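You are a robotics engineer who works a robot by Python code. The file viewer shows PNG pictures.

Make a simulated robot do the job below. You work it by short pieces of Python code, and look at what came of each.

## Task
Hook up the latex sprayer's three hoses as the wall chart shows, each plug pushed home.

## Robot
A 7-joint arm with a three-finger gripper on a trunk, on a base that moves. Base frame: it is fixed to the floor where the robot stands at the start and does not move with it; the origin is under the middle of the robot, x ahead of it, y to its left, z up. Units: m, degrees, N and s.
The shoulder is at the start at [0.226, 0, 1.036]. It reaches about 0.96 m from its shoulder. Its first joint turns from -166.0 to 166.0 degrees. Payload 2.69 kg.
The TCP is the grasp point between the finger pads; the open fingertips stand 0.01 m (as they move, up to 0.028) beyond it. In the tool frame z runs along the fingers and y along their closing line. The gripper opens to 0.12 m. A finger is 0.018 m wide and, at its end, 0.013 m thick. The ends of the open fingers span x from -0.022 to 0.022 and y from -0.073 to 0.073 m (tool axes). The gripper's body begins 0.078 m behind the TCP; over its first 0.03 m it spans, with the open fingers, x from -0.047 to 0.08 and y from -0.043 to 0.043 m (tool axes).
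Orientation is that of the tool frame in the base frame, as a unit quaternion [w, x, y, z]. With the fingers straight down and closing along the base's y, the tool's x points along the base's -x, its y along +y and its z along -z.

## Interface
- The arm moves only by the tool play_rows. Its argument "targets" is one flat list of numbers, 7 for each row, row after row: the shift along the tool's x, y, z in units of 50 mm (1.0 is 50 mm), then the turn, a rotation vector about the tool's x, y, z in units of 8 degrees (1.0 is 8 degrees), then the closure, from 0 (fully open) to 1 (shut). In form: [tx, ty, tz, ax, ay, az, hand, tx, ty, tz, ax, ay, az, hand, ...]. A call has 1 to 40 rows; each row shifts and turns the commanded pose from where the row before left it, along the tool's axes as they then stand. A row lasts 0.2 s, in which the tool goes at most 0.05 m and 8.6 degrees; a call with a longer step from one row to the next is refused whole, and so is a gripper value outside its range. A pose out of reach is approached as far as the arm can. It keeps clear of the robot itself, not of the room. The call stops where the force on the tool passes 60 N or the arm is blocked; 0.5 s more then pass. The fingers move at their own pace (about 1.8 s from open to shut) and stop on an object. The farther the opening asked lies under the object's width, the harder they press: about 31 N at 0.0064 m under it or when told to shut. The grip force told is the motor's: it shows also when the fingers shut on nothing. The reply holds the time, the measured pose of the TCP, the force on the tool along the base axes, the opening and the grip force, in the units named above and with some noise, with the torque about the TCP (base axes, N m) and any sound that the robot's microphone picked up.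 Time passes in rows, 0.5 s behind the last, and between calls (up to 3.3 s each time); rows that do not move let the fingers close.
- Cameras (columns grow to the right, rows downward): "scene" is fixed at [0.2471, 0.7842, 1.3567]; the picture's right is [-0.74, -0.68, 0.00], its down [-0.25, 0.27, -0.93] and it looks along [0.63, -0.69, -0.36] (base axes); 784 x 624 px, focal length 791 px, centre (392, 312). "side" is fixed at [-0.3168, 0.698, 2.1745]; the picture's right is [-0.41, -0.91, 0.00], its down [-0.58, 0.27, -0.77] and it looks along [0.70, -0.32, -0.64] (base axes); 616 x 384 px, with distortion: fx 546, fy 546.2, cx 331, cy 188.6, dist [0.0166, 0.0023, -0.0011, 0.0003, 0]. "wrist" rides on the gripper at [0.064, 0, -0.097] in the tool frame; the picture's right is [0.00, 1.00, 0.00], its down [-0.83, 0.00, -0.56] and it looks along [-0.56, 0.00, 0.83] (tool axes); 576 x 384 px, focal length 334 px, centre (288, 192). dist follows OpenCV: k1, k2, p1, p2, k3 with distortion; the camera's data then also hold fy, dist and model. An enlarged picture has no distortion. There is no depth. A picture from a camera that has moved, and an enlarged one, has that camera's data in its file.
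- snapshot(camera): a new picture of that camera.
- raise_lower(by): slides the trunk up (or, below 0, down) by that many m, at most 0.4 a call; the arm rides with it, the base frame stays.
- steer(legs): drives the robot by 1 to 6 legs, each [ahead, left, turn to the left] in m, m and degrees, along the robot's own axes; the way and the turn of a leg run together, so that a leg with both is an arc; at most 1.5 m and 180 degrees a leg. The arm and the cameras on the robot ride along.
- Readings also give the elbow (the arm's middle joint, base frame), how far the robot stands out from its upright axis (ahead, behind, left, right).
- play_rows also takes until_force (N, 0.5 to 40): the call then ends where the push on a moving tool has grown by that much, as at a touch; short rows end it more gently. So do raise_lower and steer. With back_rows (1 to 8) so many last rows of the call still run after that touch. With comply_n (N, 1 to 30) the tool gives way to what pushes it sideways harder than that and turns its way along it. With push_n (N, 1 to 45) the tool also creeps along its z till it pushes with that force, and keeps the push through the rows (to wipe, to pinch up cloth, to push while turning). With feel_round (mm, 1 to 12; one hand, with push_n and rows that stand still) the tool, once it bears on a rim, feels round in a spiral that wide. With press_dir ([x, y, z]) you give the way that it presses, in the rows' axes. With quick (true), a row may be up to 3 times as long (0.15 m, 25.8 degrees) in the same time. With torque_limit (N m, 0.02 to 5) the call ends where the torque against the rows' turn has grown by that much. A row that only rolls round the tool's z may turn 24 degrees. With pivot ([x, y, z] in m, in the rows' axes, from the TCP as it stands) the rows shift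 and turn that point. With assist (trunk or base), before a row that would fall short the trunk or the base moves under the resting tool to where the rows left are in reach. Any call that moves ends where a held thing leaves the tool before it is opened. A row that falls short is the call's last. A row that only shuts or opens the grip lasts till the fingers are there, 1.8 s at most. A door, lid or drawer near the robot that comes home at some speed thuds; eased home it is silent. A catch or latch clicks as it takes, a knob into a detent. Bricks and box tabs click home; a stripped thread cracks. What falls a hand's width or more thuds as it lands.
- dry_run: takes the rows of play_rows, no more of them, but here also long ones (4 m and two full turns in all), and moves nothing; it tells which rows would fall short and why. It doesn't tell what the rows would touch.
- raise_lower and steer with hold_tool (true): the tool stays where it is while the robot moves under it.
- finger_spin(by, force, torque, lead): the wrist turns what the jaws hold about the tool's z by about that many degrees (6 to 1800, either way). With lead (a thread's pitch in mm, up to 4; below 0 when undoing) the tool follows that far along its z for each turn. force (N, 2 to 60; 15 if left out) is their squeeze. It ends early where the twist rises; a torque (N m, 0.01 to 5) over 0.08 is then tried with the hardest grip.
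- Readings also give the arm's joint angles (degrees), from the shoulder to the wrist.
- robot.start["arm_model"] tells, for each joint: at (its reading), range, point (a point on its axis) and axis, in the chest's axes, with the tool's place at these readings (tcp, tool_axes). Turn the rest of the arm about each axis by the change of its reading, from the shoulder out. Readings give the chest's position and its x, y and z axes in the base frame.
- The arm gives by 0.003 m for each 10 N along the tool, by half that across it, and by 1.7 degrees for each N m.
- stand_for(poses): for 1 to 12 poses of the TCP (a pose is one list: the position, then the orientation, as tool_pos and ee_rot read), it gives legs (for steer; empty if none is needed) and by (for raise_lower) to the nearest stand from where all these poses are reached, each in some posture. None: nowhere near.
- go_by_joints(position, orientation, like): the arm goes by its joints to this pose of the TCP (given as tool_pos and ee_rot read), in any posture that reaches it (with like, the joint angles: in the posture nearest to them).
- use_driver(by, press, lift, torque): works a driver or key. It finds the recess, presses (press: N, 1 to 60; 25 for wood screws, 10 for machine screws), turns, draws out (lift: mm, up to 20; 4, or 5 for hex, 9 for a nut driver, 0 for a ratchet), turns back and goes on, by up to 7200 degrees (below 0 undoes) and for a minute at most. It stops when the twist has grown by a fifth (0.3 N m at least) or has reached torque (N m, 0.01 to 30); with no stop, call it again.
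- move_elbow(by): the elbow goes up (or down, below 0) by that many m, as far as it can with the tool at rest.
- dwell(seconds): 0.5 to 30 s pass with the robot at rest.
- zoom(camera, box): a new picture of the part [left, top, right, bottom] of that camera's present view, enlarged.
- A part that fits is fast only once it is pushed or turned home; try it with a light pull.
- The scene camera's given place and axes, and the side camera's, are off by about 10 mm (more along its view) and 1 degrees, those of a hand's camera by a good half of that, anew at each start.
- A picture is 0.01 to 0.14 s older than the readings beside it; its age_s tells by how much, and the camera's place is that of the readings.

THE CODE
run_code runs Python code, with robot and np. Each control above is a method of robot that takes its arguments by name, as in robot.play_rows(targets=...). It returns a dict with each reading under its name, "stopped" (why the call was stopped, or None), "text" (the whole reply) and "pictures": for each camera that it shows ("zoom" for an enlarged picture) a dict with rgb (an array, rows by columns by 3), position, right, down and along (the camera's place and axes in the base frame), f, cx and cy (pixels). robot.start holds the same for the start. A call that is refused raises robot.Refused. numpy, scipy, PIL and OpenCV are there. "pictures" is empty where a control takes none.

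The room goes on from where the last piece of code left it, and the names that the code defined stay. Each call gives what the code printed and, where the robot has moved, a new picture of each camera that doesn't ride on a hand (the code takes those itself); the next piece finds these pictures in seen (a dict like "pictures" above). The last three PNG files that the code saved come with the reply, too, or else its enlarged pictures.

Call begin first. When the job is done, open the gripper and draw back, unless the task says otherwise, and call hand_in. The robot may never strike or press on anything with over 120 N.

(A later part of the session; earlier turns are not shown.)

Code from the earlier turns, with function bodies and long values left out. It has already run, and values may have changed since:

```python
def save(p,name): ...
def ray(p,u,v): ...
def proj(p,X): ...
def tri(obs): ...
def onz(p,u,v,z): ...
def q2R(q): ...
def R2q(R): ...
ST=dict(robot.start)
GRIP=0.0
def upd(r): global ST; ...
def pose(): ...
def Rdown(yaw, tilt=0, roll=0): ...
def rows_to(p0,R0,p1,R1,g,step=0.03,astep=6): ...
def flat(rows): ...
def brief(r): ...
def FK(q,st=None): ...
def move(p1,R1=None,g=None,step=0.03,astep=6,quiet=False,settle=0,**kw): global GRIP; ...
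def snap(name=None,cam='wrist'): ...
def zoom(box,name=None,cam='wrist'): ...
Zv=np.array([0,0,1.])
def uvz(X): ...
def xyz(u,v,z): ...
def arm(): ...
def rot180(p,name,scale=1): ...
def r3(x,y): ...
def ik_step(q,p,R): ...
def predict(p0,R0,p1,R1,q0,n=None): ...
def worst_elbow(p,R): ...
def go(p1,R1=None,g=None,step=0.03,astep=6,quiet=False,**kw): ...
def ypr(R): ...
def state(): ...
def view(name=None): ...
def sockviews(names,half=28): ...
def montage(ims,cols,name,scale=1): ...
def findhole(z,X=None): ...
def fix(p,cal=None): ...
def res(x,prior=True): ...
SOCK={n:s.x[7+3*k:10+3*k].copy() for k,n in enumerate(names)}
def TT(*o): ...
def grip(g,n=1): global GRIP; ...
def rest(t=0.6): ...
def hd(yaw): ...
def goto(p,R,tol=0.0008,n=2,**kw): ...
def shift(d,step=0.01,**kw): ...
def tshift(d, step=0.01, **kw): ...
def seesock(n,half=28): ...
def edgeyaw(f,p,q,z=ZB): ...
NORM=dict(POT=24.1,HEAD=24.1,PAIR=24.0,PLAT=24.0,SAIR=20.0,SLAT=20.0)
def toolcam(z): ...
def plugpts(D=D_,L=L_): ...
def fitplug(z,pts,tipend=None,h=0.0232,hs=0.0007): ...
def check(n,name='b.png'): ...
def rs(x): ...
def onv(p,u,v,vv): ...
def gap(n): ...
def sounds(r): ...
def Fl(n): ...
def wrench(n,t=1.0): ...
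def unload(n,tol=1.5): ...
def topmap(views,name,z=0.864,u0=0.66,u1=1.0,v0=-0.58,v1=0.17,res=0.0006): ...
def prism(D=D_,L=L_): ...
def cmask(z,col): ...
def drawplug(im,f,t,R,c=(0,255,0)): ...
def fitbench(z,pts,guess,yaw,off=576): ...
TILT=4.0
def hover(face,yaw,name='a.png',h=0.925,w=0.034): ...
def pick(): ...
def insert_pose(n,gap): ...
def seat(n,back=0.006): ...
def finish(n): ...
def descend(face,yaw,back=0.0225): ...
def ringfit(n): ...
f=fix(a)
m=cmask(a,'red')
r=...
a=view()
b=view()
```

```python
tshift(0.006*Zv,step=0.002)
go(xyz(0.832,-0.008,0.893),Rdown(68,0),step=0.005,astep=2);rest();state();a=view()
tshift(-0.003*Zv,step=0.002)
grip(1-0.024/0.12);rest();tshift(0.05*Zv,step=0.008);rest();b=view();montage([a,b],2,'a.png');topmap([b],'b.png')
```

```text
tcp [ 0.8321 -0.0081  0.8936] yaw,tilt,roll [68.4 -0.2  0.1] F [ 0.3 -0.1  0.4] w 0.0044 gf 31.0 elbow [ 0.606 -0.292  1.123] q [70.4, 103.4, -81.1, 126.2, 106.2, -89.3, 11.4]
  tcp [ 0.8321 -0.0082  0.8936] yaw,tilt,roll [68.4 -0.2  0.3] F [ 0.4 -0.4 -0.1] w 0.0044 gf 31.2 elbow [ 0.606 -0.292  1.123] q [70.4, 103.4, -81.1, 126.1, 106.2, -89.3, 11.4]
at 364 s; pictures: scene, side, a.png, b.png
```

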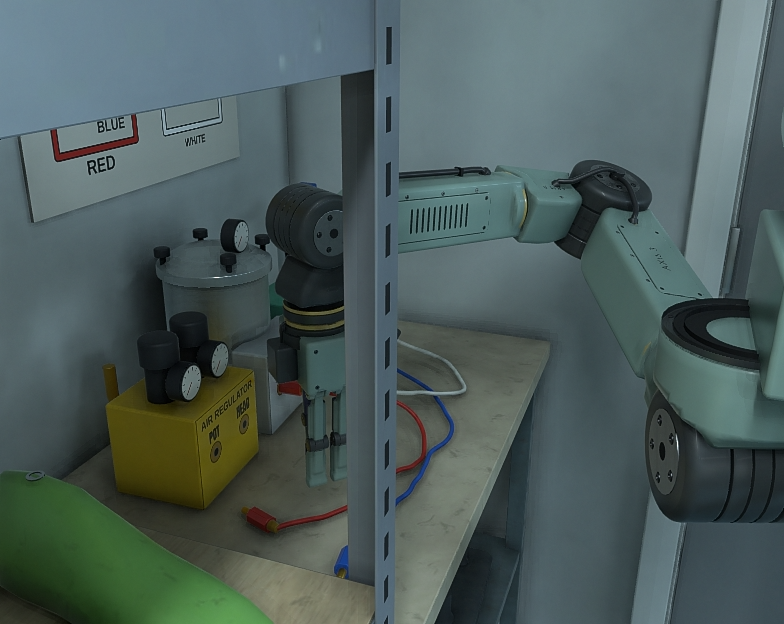

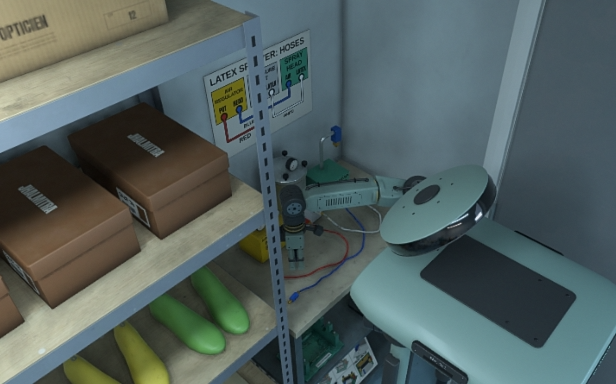

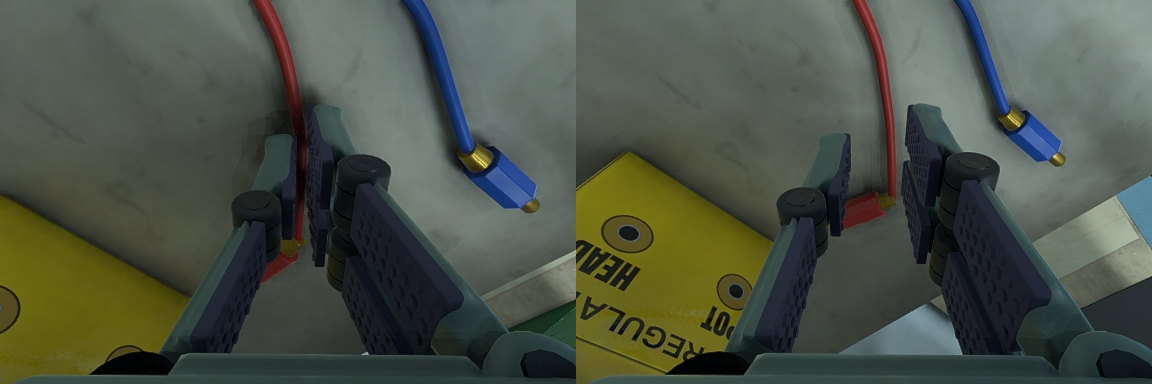

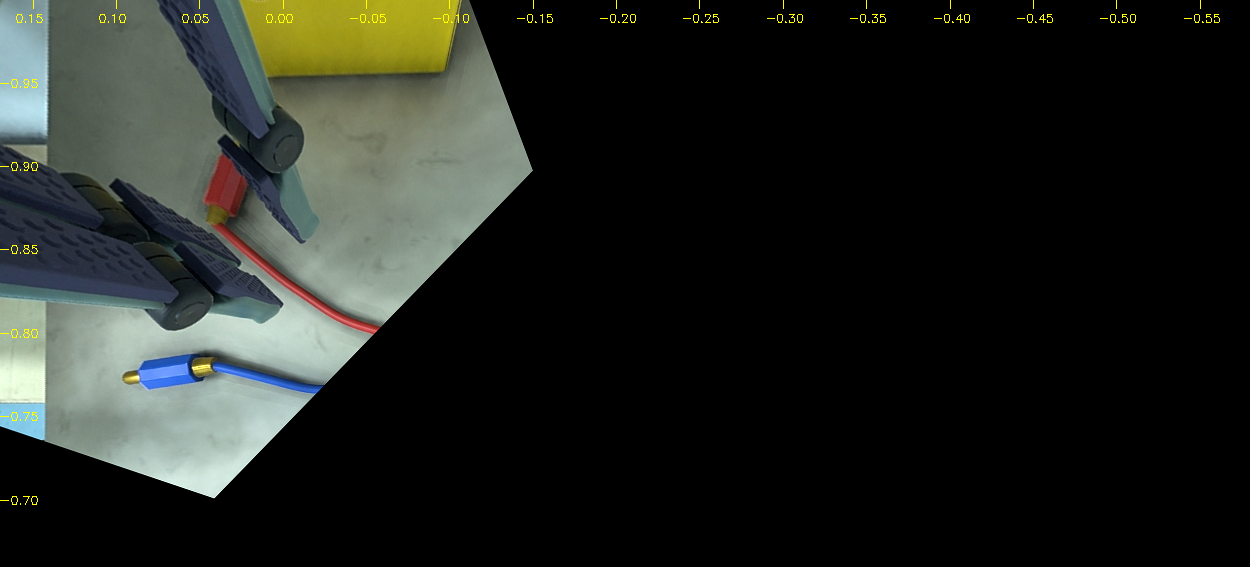

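```python
face,yaw=xyz(0.902,0.029,0),5
go(xyz(0.86,0.035,0.95),Rdown(yaw,TILT),g=1-0.034/0.12)
ZP=hover(face,yaw)
```

```text
tcp [0.8595 0.0357 0.9501] yaw,tilt,roll [5.  4.3 0.5] F [ 0.6 -0.3  0.2] w 0.0337 gf 0.0 elbow [ 0.645 -0.259  1.156] q [62.7, 107.9, -75.2, 121.4, 108.8, -91.5, 79.7]
  tcp [0.8686 0.0389 0.9241] yaw,tilt,roll [5.2 4.  0.5] F [-0.8 -0.1  0.2] w 0.0337 gf 0.0 elbow [ 0.653 -0.26   1.141] q [61.4, 105.9, -78.6, 121.3, 105.5, -90.0, 79.5]
at 369 s; pictures: scene, side, a.png
```

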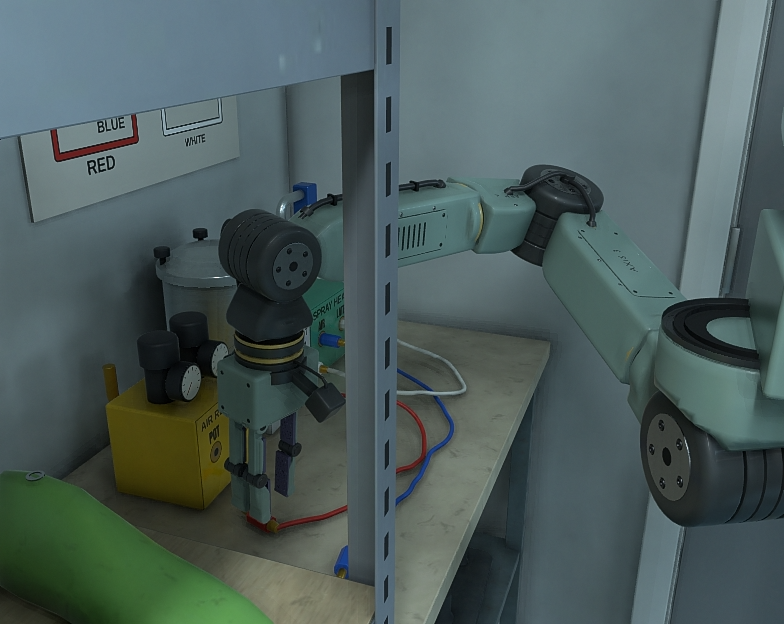

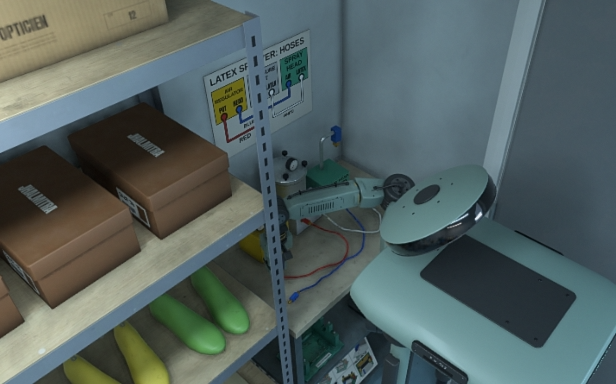

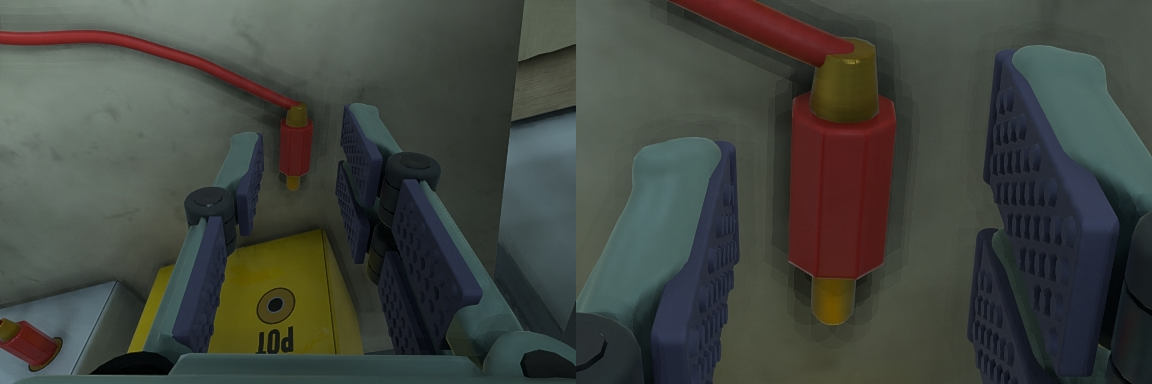

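```python
face,yaw=fitbench(ZP,dict(rtl=(823,133),rtr=(865,134),rul=(792,118),rur=(895,120),ftl=(817,278),ftr=(857,278),ful=(789,262),fur=(884,264)),face,yaw)
ZG=descend(face,yaw)
```

```text
face [0.8994 0.025  0.8678] yaw [4.2 0.2] res [-0.5 -0.4  0.7 -0.4 -0.5 -0.4  0.3 -0.3 -0.   0.6  0.1  0.9 -0.1  0.3 -0.   0.2 -0.8  0.1]
stopped in row 9: the force on the tool changed by as much as was asked; the commanded pose now lies on the row's line, as far along as the tool got
fz -0.02 z 0.8894; fz 2.54 z 0.8893; 
  tcp [0.8784 0.0307 0.8893] yaw,tilt,roll [ 4.2  4.  -0. ] F [-0.3  0.3  2.3] w 0.0337 gf 0.0 elbow [ 0.66  -0.259  1.122] q [60.7, 103.3, -83.1, 121.0, 101.1, -88.4, 79.8]
at 375 s; pictures: scene, side, a.png
```

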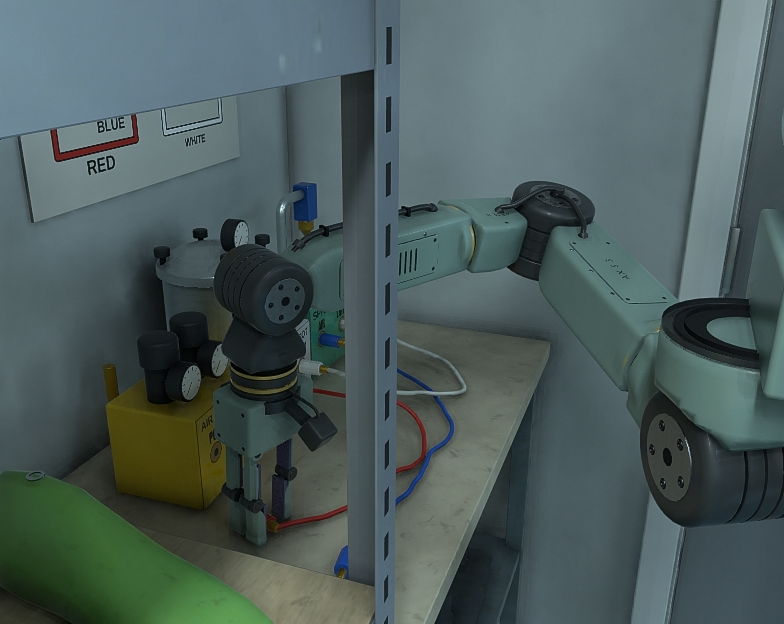

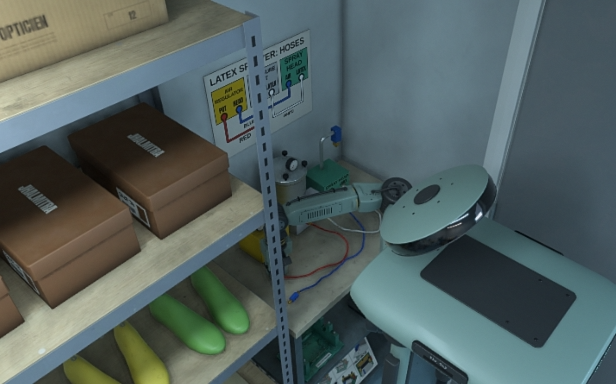

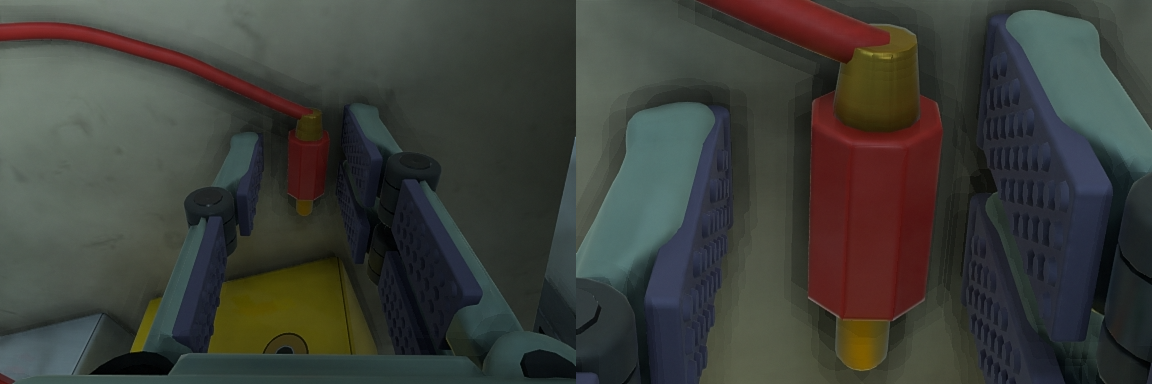

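```python
tshift(0.0012*Zv+0.002*pose()[1][:,1]-0.0016*hd(yaw));tshift(-0.0009*Zv);r=rest();print(r['mean force'])
ZH0,hh=pick()
assert ST['gripper_width']>0.015
go(xyz(0.888,-0.003,0.938),Rdown(24,TILT),step=0.008,astep=3);rest()
a=view();ZH=zoom([215,110,365,230]);montage([a,ZH],2,'a.png')
z,o1=seesock('POT')
```

```text
[-0.12, 0.32, 0.18]
  tcp [0.8761 0.0347 0.891 ] yaw,tilt,roll [ 4.2  4.  -0.1] F [0.2 0.2 0.2] w 0.0169 gf 31.0 elbow [ 0.659 -0.262  1.124] q [60.4, 103.4, -83.1, 121.2, 101.1, -88.5, 80.3]
  tcp [0.8772 0.0346 0.9198] yaw,tilt,roll [ 4.4  4.  -0.2] F [-0.8 -0.8  0.1] w 0.0169 gf 30.5 elbow [ 0.66  -0.257  1.133] q [60.5, 104.9, -79.4, 119.8, 104.2, -91.0, 79.7]
h 0.022700000000000053
  tcp [ 0.8884 -0.0055  0.9378] yaw,tilt,roll [24.   3.8  0.1] F [ 0.5 -0.3 -0.3] w 0.0169 gf 30.6 elbow [ 0.636 -0.28   1.116] q [64.8, 102.5, -75.9, 116.6, 104.5, -94.2, 53.0]
POT on the face plane [ 0.9532 -0.0043  0.9155] stored [ 0.9532 -0.0038  0.9168] hole dia mm 8.641024262478437
at 382 s; pictures: scene, side, b.png, a.png
```

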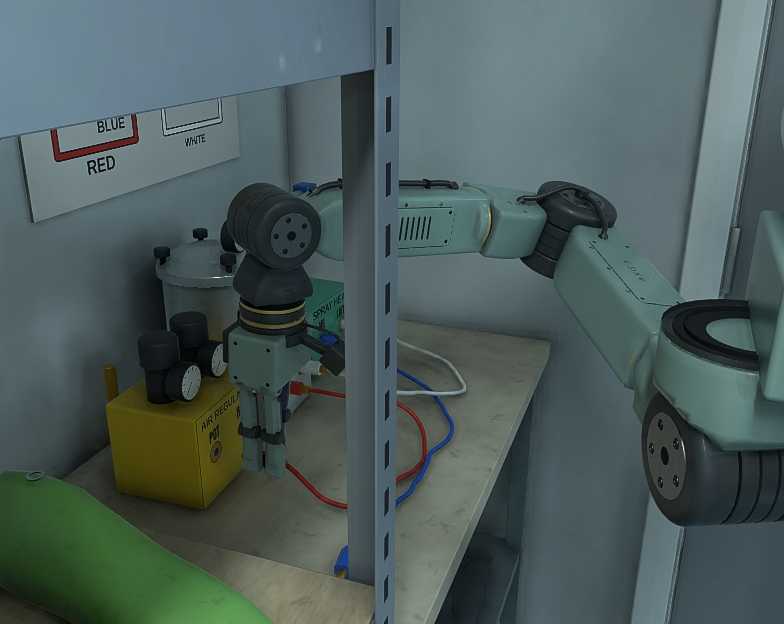

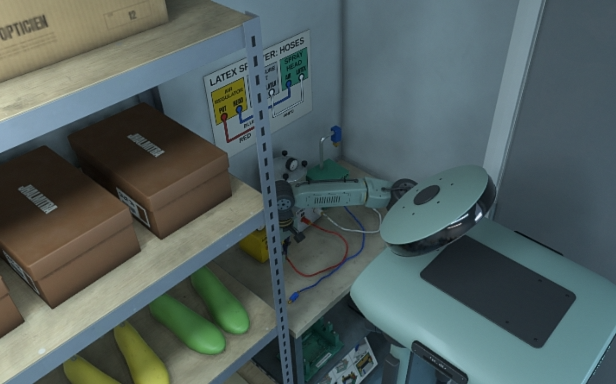

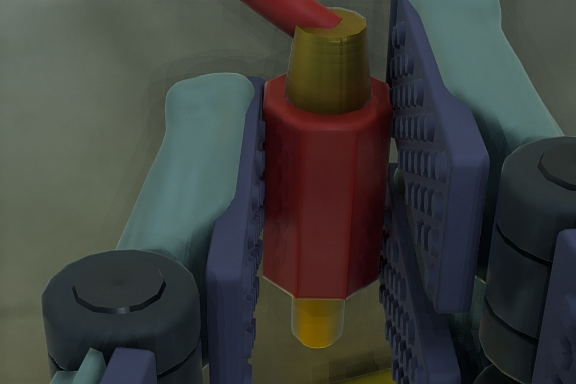

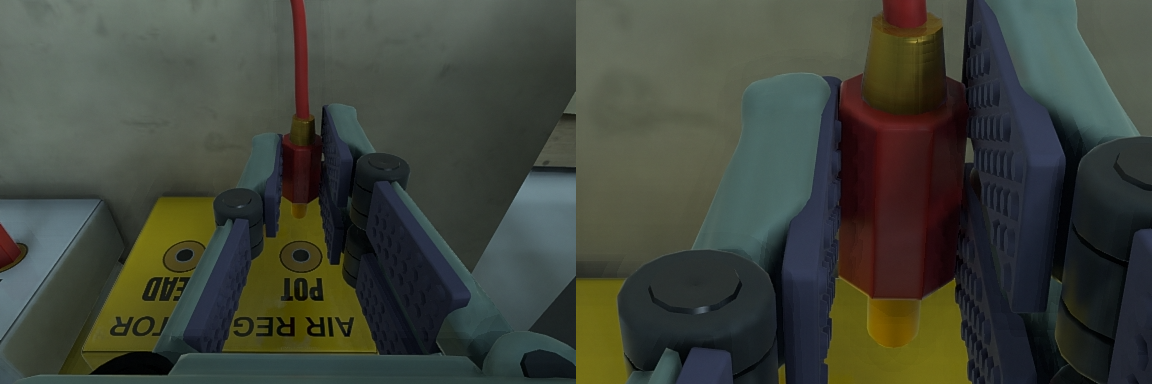

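```python
PT,PR=fitplug(ZH,dict(rtl=(303,127),rtr=(354,127),rul=(264,108),rur=(391,109),rll=(265,81),rlr=(389,82),ftl=(298,298),ftr=(345,298),ful=(262,278),fur=(379,278)),(317,348),h=0.0221)
SOCK['POT']=xyz(0.9546,-0.0040,0.915);SOCK['HEAD']=xyz(0.9560,-0.0674,0.915)
n='POT';N=hd(NORM[n]);SD=np.cross(Zv,N)
p,R=insert_pose(n,0.011);goto(p,R,step=0.01);state()
d=check(n,'a.png');print(gap(n));zoom([130,290,330,500],'b.png','scene')
```

```text
face fwd,left,up mm [ 22.23  -1.62 -22.34] roll,pitch(down+),yaw [ 0.38 -0.06 -0.31] res [-1.1 -0.2  1.6  0.2 -0.5 -0.6  0.8 -0.3 -0.6  0.4 -0.5  0.7 -0.6  0.2  0.6  0.6  0.8 -0.9 -0.7 -0.1  0.3  0.2 -0.3  0.1 -0.  -0.1]
  tcp [ 0.9044 -0.003   0.9363] yaw,tilt,roll [24.   4.1 -0.4] F [ 0.2  0.2 -0.3] w 0.0169 gf 30.5 elbow [ 0.648 -0.27   1.116] q [62.5, 102.5, -76.9, 113.5, 103.3, -94.6, 52.1]
face gap mm 26.7 tip gap 10.7; stored socket off the axis: left 1.26 up 0.91
seen hole off the axis: left 1.77 up 0.82
27.873000844853646
at 385 s; pictures: scene, side, a.png, b.png
```

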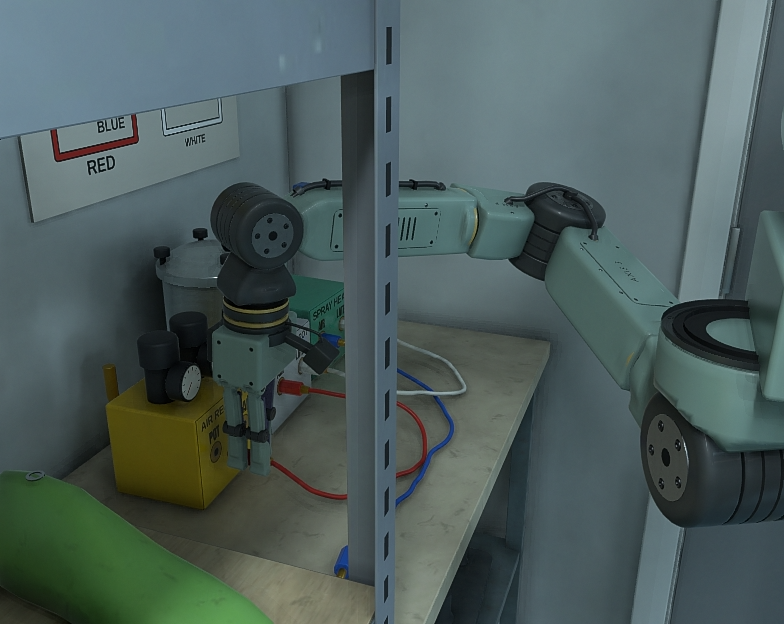

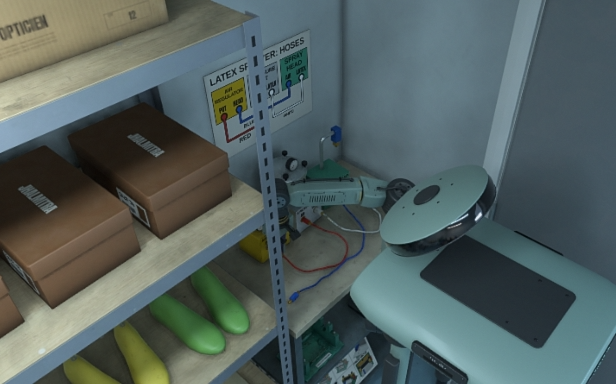

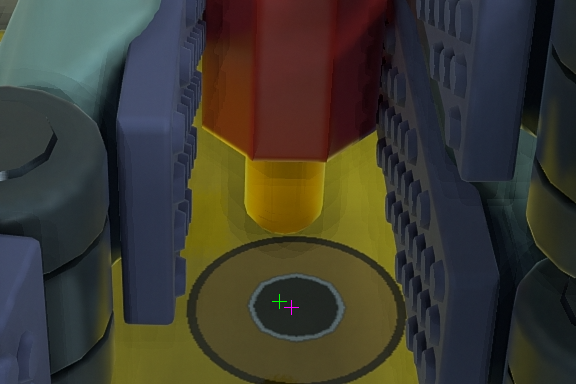

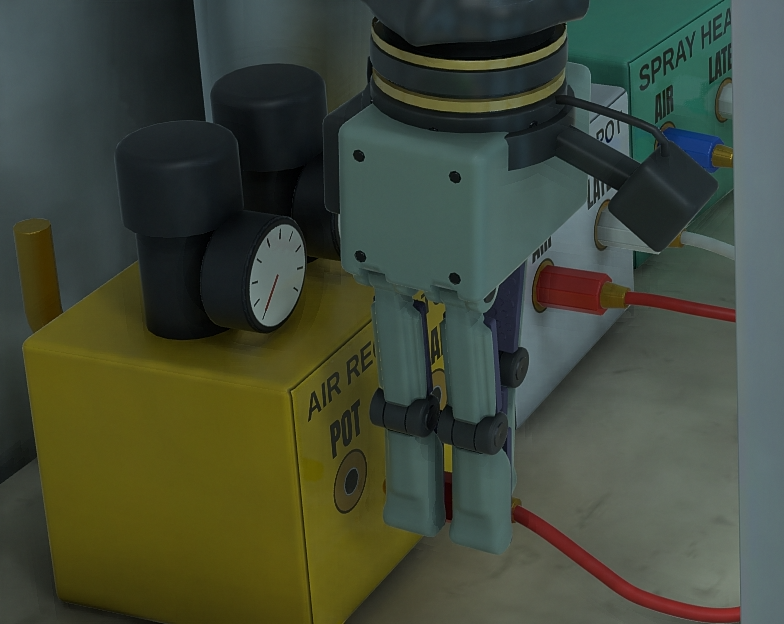

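```python
tshift(0.0018*SD+0.0009*Zv)
r=tshift(0.020*N,step=0.001,until_force=7);print(sounds(r));f,T=wrench(n)
zoom([240,170,360,250],'a.png')
```

```text
[]
F [-4.7  0.4 -2.2] T [-0.003  0.166  0.03 ] gap 9.1 w 0.0169
at 391 s; pictures: scene, side, a.png
```

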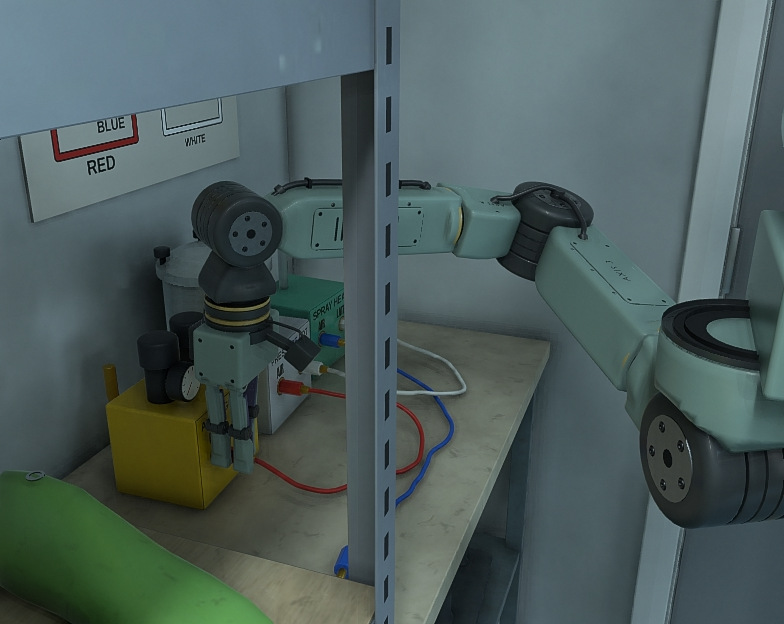

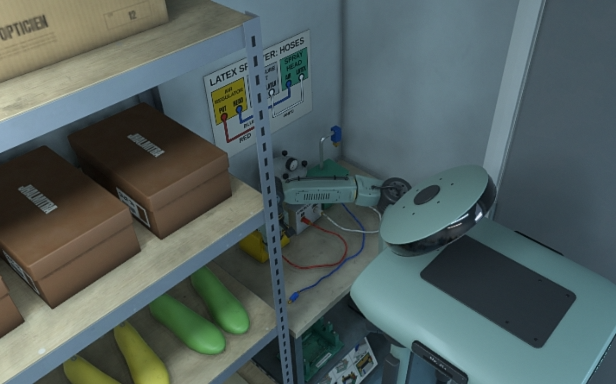

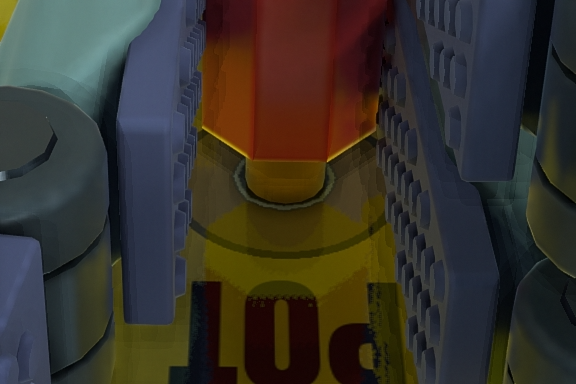

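```python
r=tshift(0.006*N-0.0007*Zv,step=0.001,until_force=7);print(sounds(r));wrench(n)
assert gap(n)<6.5
ok=seat(n,0.006);print(ok)
if ok:
    z=finish(n);save(z,'b.png')
```

```text
[]
F [-9.   0.6  0. ] T [-0.004  0.188  0.02 ] gap 4.5 w 0.0169
F [-9.1  0.1 -0.2] T [0.027 0.207 0.01 ] gap 4.5 w 0.0169
F [ 1.8  1.6 -0.6] T [ 0.014 -0.017  0.07 ] gap 4.6 w 0.0169
moved back 7.105599418023779
F [-0.1  0.5  0.4] T [0.012 0.027 0.04 ] gap 12.9 w 0.0167
[]
F [-9.1 -0.   0.5] T [-0.018  0.205  0.01 ] gap 12.8 w 0.0167
[]
F [-13.1   0.2   0.3] T [0.003 0.251 0.   ] gap 10.8 w 0.0167
['heard: snap']
F [-10.6   0.9   0.5] T [0.033 0.172 0.03 ] gap 6.5 w 0.0167
[]
F [-17.7  -0.9   2.5] T [-0.014  0.214  0.05 ] gap 6.5 w 0.0167
True
F [-20.6  -1.6   3. ] T [0.011 0.269 0.06 ] gap 6.5 w 0.0167
F [2.8 1.6 0.2] T [0.013 0.005 0.1  ] gap 6.6 w 0.0167
F [ 2.9  1.6 -0.1] T [ 0.063 -0.006  0.1  ] gap 6.6 w 0.0167
F [-2.7  0.4 -0. ] T [0.004 0.108 0.01 ] gap 6.5 w 0.0167
pull []
F [ 5.7 -0.2 -2.4] T [0.024 0.077 0.05 ] gap 6.7 w 0.0167
gave mm 0.1510768602472785
F [ 5.9 -0.5 -2.4] T [-0.013  0.093  0.05 ] gap 6.7 w 0.0167
F [-0.1 -0.  -0.1] T [0.037 0.082 0.   ] gap 6.5 w 0.0167
at 418 s; pictures: scene, side, a.png, b.png
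```

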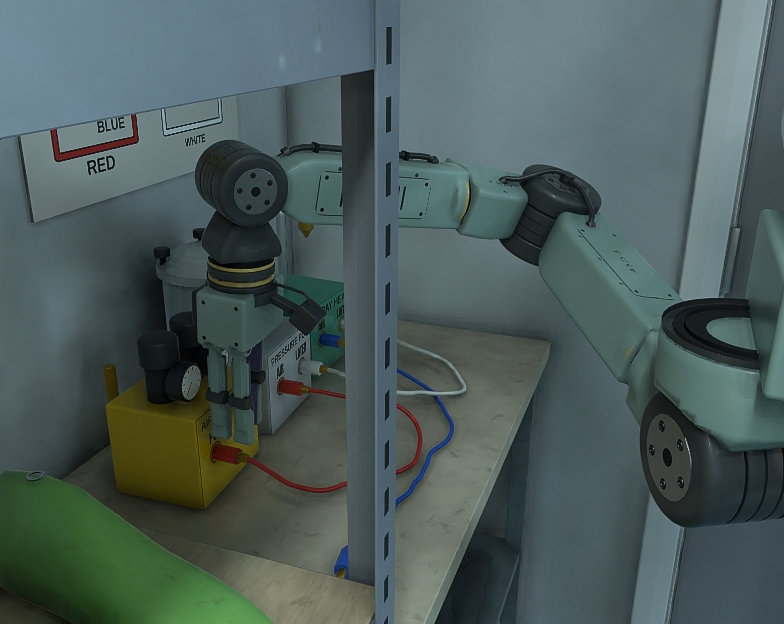

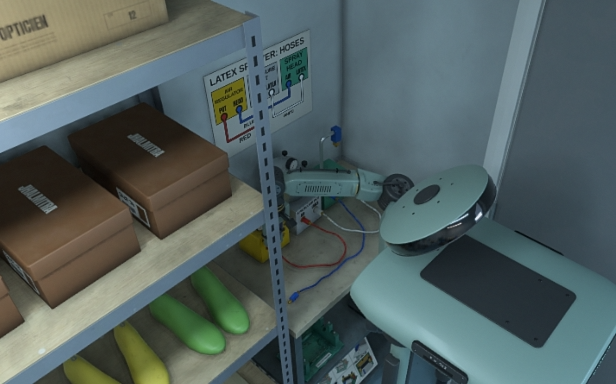

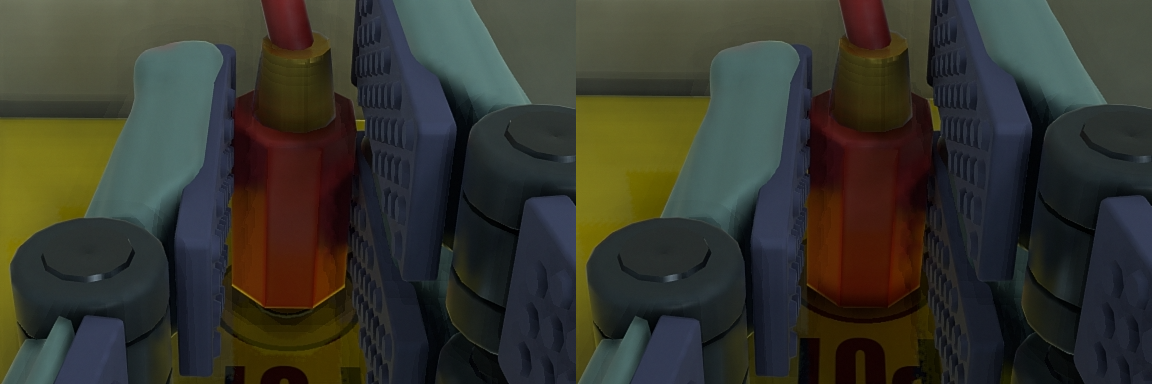

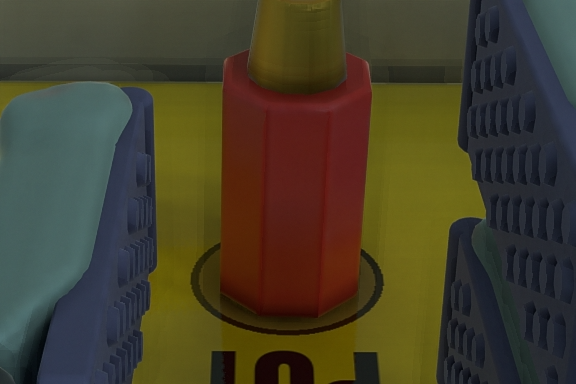

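```python
go(xyz(0.86,-0.01,1.0),Rdown(45,TILT),g=1-0.034/0.12)
go(xyz(0.79,0.0,0.99),Rdown(105,TILT));rest()
a=view('b.png');f=fix(a)
face,yaw=xyz(0.777,0.076,0),120
p0,R0=pose();tp=face-0.0225*hd(yaw)+Zv*0.889
print(robot.dry_run(targets=flat(rows_to(p0,R0,tp,Rdown(yaw,TILT),GRIP)))['text'])
Q=predict(p0,R0,tp,Rdown(yaw,TILT),ST['joint angles']);print(Q[-1],[uvz(x) for x in FK(Q[-1])[2][3:]])
```

```text
tcp [ 0.8586 -0.0104  1.0003] yaw,tilt,roll [45.1  3.9 -0.1] F [ 0.4 -0.8  0.3] w 0.0336 gf 0.1 elbow [ 0.626 -0.281  1.132] q [67.1, 103.0, -66.2, 116.9, 110.7, -101.2, 33.0]
  tcp [0.7928 0.0012 0.9902] yaw,tilt,roll [104.9   4.3  -0.2] F [ 0.6  0.6 -0.6] w 0.0336 gf 0.0 elbow [ 0.589 -0.297  1.121] q [73.2, 101.6, -62.4, 126.9, 118.1, -100.0, -21.7]
every row is in reach
[ 66.5909  95.0632 -75.3458 135.8537 105.8838 -92.8521 -26.0845] [array([ 0.6319, -0.2882,  1.0748]), array([ 0.7017, -0.1923,  1.0964]), array([0.7817, 0.0374, 1.1238]), array([0.7811, 0.0422, 1.054 ])]
at 422 s; pictures: scene, side, b.png
```

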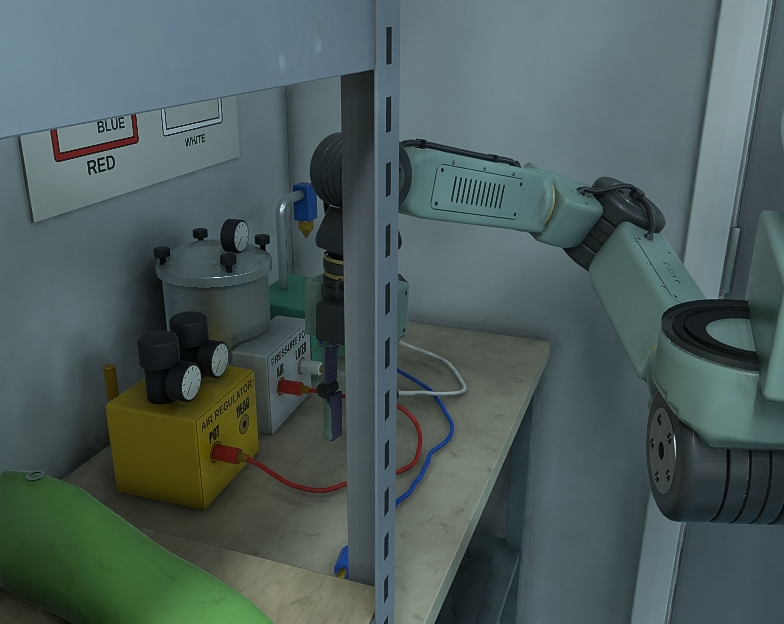

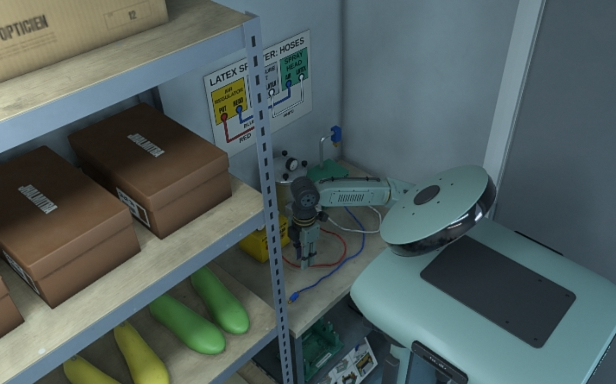

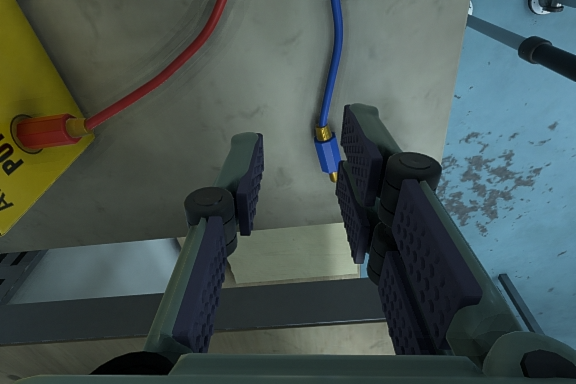

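```python
ZP=hover(face,yaw)
```

```text
tcp [0.7801 0.0406 0.924 ] yaw,tilt,roll [119.9   4.1   0.1] F [-0.9 -0.4 -0.4] w 0.0336 gf 0.0 elbow [ 0.623 -0.293  1.088] q [67.8, 96.2, -70.0, 133.7, 110.5, -96.4, -28.0]
at 426 s; pictures: scene, side, a.png
```

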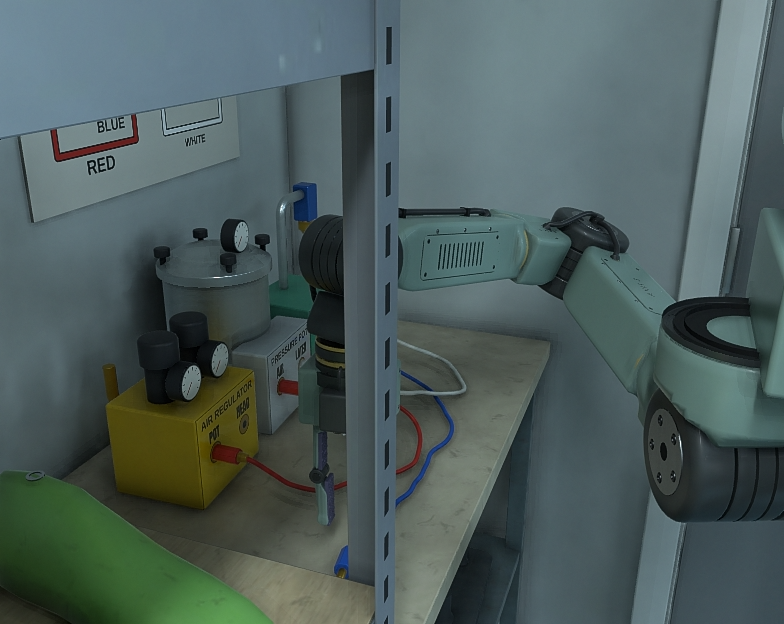

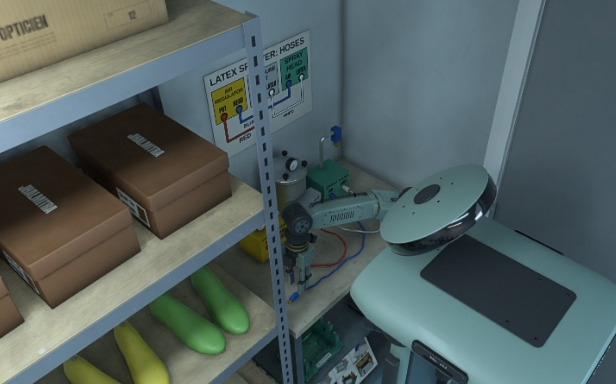

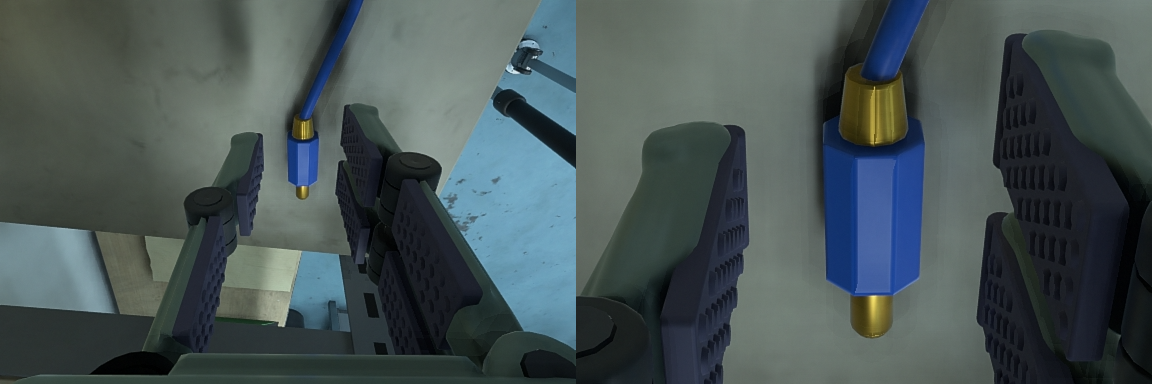

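```python
face,yaw=fitbench(ZP,dict(rtl=(854,156),rtr=(895,156),rul=(823,142),rur=(924,142),ftl=(854,296),ftr=(892,295),ful=(826,281),fur=(920,279)),face,yaw)
ZG=descend(face,yaw)
```

```text
face [0.7747 0.0781 0.8682] yaw [121.7   0.7] res [-0.6  0.3  0.5 -0.  -0.2  0.1  0.3 -0.6 -0.2  0.1  0.5  0.4  0.1 -0.4 -0.5  0.1 -0.2  0.2]
stopped in row 8: the force on the tool changed by as much as was asked; the commanded pose now lies on the row's line, as far along as the tool got
fz 0.46 z 0.8892; fz 2.56 z 0.889; 
  tcp [0.7786 0.0551 0.889 ] yaw,tilt,roll [122.    3.8   0.3] F [-0.9  0.5  1.9] w 0.0336 gf 0.1 elbow [ 0.634 -0.287  1.073] q [65.9, 95.0, -75.0, 135.7, 106.2, -93.5, -27.5]
at 433 s; pictures: scene, side, a.png
```

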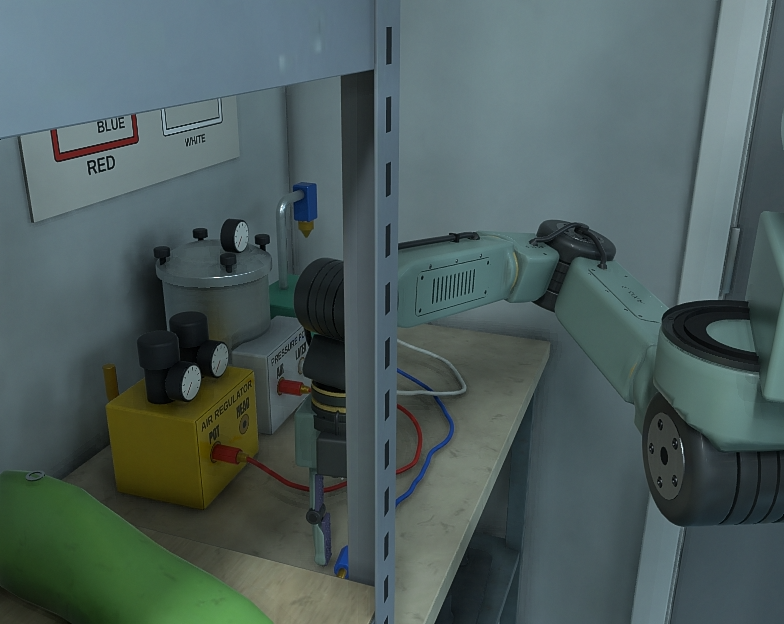

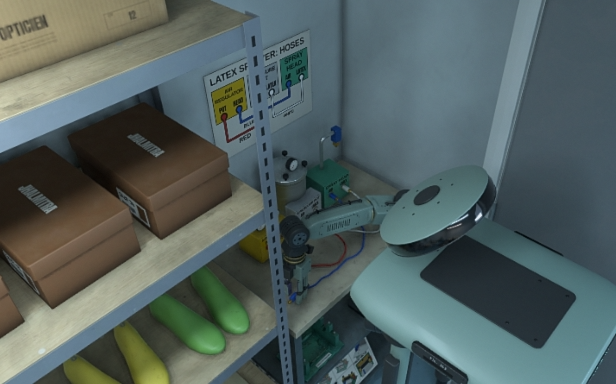

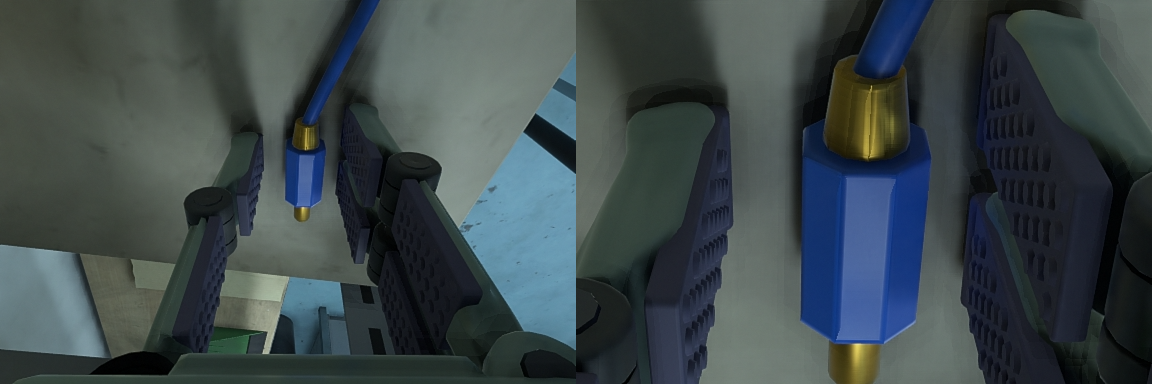

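```python
tshift(0.0012*Zv+0.001*pose()[1][:,1]+0.0018*hd(yaw));tshift(-0.0009*Zv);r=rest();print(r['mean force'])
ZH0,hh=pick()
assert ST['gripper_width']>0.015
go(xyz(0.81,0.025,0.975),Rdown(90,TILT),step=0.012,astep=4)
go(xyz(0.86,-0.025,0.985),Rdown(52,TILT),step=0.012,astep=4)
go(xyz(0.888,-0.068,0.97),Rdown(24,TILT),step=0.012,astep=4);rest()
a=view();ZH=zoom([215,110,365,230]);montage([a,ZH],2,'a.png')
```

```text
[0.45, 0.27, 2.58]
  tcp [0.7774 0.056  0.8883] yaw,tilt,roll [122.    4.2  -0. ] F [ 0.2 -0.2  0.9] w 0.0168 gf 31.1 elbow [ 0.633 -0.287  1.071] q [66.1, 94.6, -74.8, 136.0, 106.1, -93.2, -27.3]
  tcp [0.7768 0.0553 0.9195] yaw,tilt,roll [122.    4.2  -0. ] F [ 0.3  0.2 -0.5] w 0.0168 gf 30.9 elbow [ 0.633 -0.285  1.085] q [65.8, 96.2, -70.3, 134.4, 110.3, -95.6, -27.4]
h 0.020000000000000018
  tcp [0.81   0.0256 0.9744] yaw,tilt,roll [89.8  4.2 -0.2] F [-0.2 -0.1 -0.5] w 0.0168 gf 30.5 elbow [ 0.608 -0.285  1.136] q [69.3, 104.0, -66.7, 126.4, 115.5, -95.5, -4.4]
  tcp [ 0.8591 -0.0257  0.9853] yaw,tilt,roll [51.8  4.  -0.5] F [ 0.4  0.3 -0.2] w 0.0168 gf 30.6 elbow [ 0.591 -0.284  1.168] q [72.4, 109.6, -71.5, 117.6, 114.1, -92.7, 20.9]
  tcp [ 0.8861 -0.0679  0.9707] yaw,tilt,roll [24.   3.7  0.4] F [ 0.2  1.  -0.4] w 0.0168 gf 30.8 elbow [ 0.589 -0.286  1.157] q [72.9, 108.5, -75.3, 112.1, 110.5, -93.0, 41.6]
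at 445 s; pictures: scene, side, b.png, a.png
```

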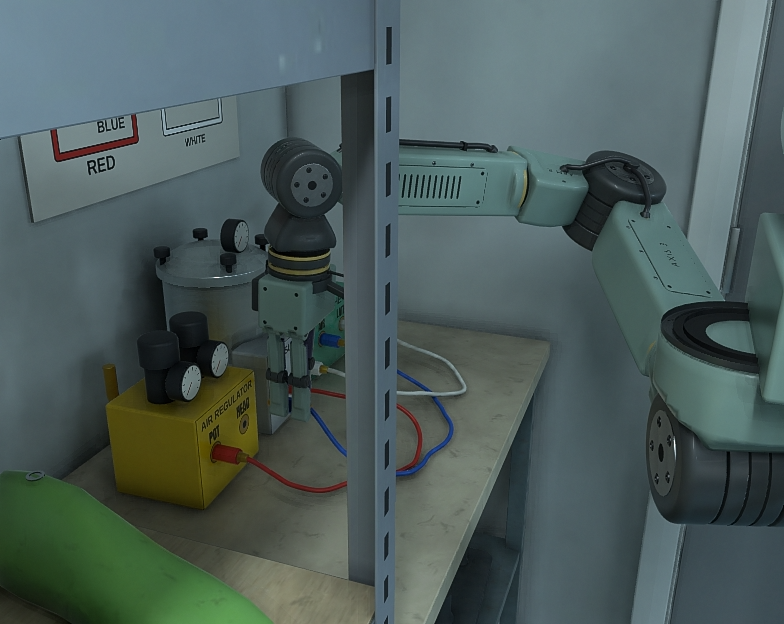

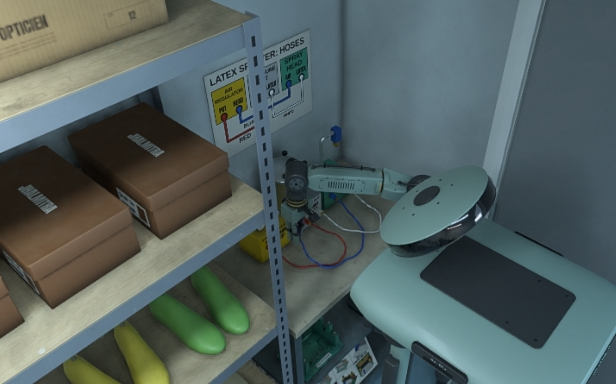

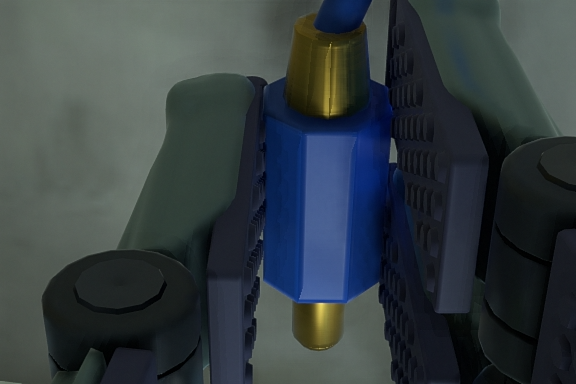

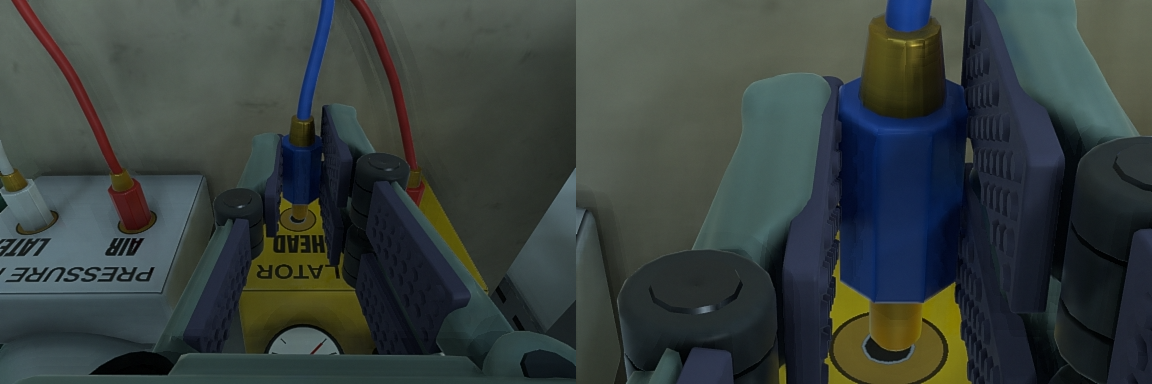

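```python
PT,PR=fitplug(ZH,dict(rtl=(303,131),rtr=(355,131),rul=(264,113),rur=(391,113),rll=(265,86),rlr=(389,86),ftl=(299,302),ftr=(346,302),ful=(264,282),fur=(381,282)),(319,351),h=0.0213)
n='HEAD';N=hd(NORM[n]);SD=np.cross(Zv,N)
p,R=insert_pose(n,0.011);goto(p,R,step=0.01);state()
d=check(n,'a.png');print(gap(n))
```

```text
face fwd,left,up mm [ 22.61  -1.41 -21.84] roll,pitch(down+),yaw [ 0.42 -0.18  0.09] res [-1.   0.1  1.   0.3 -0.5 -0.9  1.  -0.4 -0.5  0.1 -0.3  0.6 -0.3  0.5  0.9  0.7  0.4 -0.7 -0.9 -0.2  0.3  0.4 -0.8  0.1 -0.1  0. ]
  tcp [ 0.9069 -0.0676  0.9372] yaw,tilt,roll [24.2  4.2  0. ] F [-0.8 -0.3 -0.8] w 0.0168 gf 30.5 elbow [ 0.603 -0.286  1.141] q [70.9, 106.6, -79.9, 111.5, 106.4, -89.8, 41.5]
face gap mm 25.7 tip gap 9.7; stored socket off the axis: left 2.21 up 1.17
seen hole off the axis: left 1.36 up 0.79
26.42846824031931
at 448 s; pictures: scene, side, a.png
```

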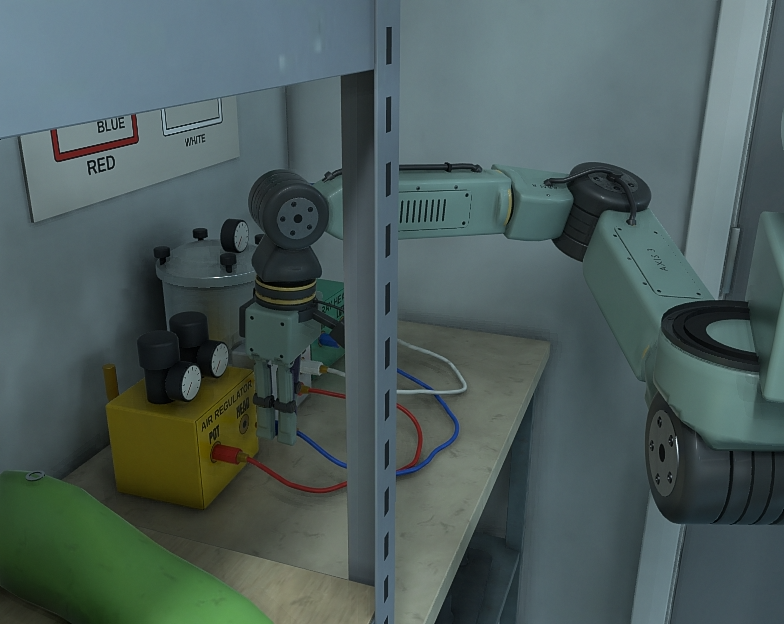

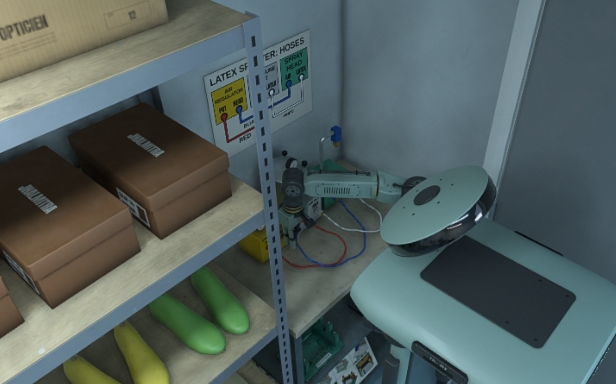

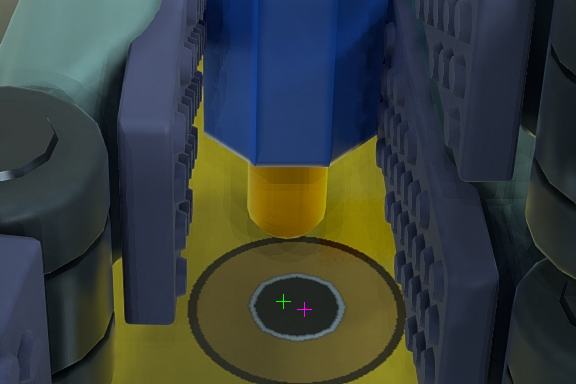

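```python
tshift(0.0013*SD-0.0001*Zv)
r=tshift(0.020*N,step=0.001,until_force=7);print(sounds(r));f,T=wrench(n)
zoom([240,170,360,250],'a.png')
```

```text
[]
F [-4.9  0.5 -0. ] T [0.005 0.085 0.02 ] gap 8.1 w 0.0168
at 454 s; pictures: scene, side, a.png
```

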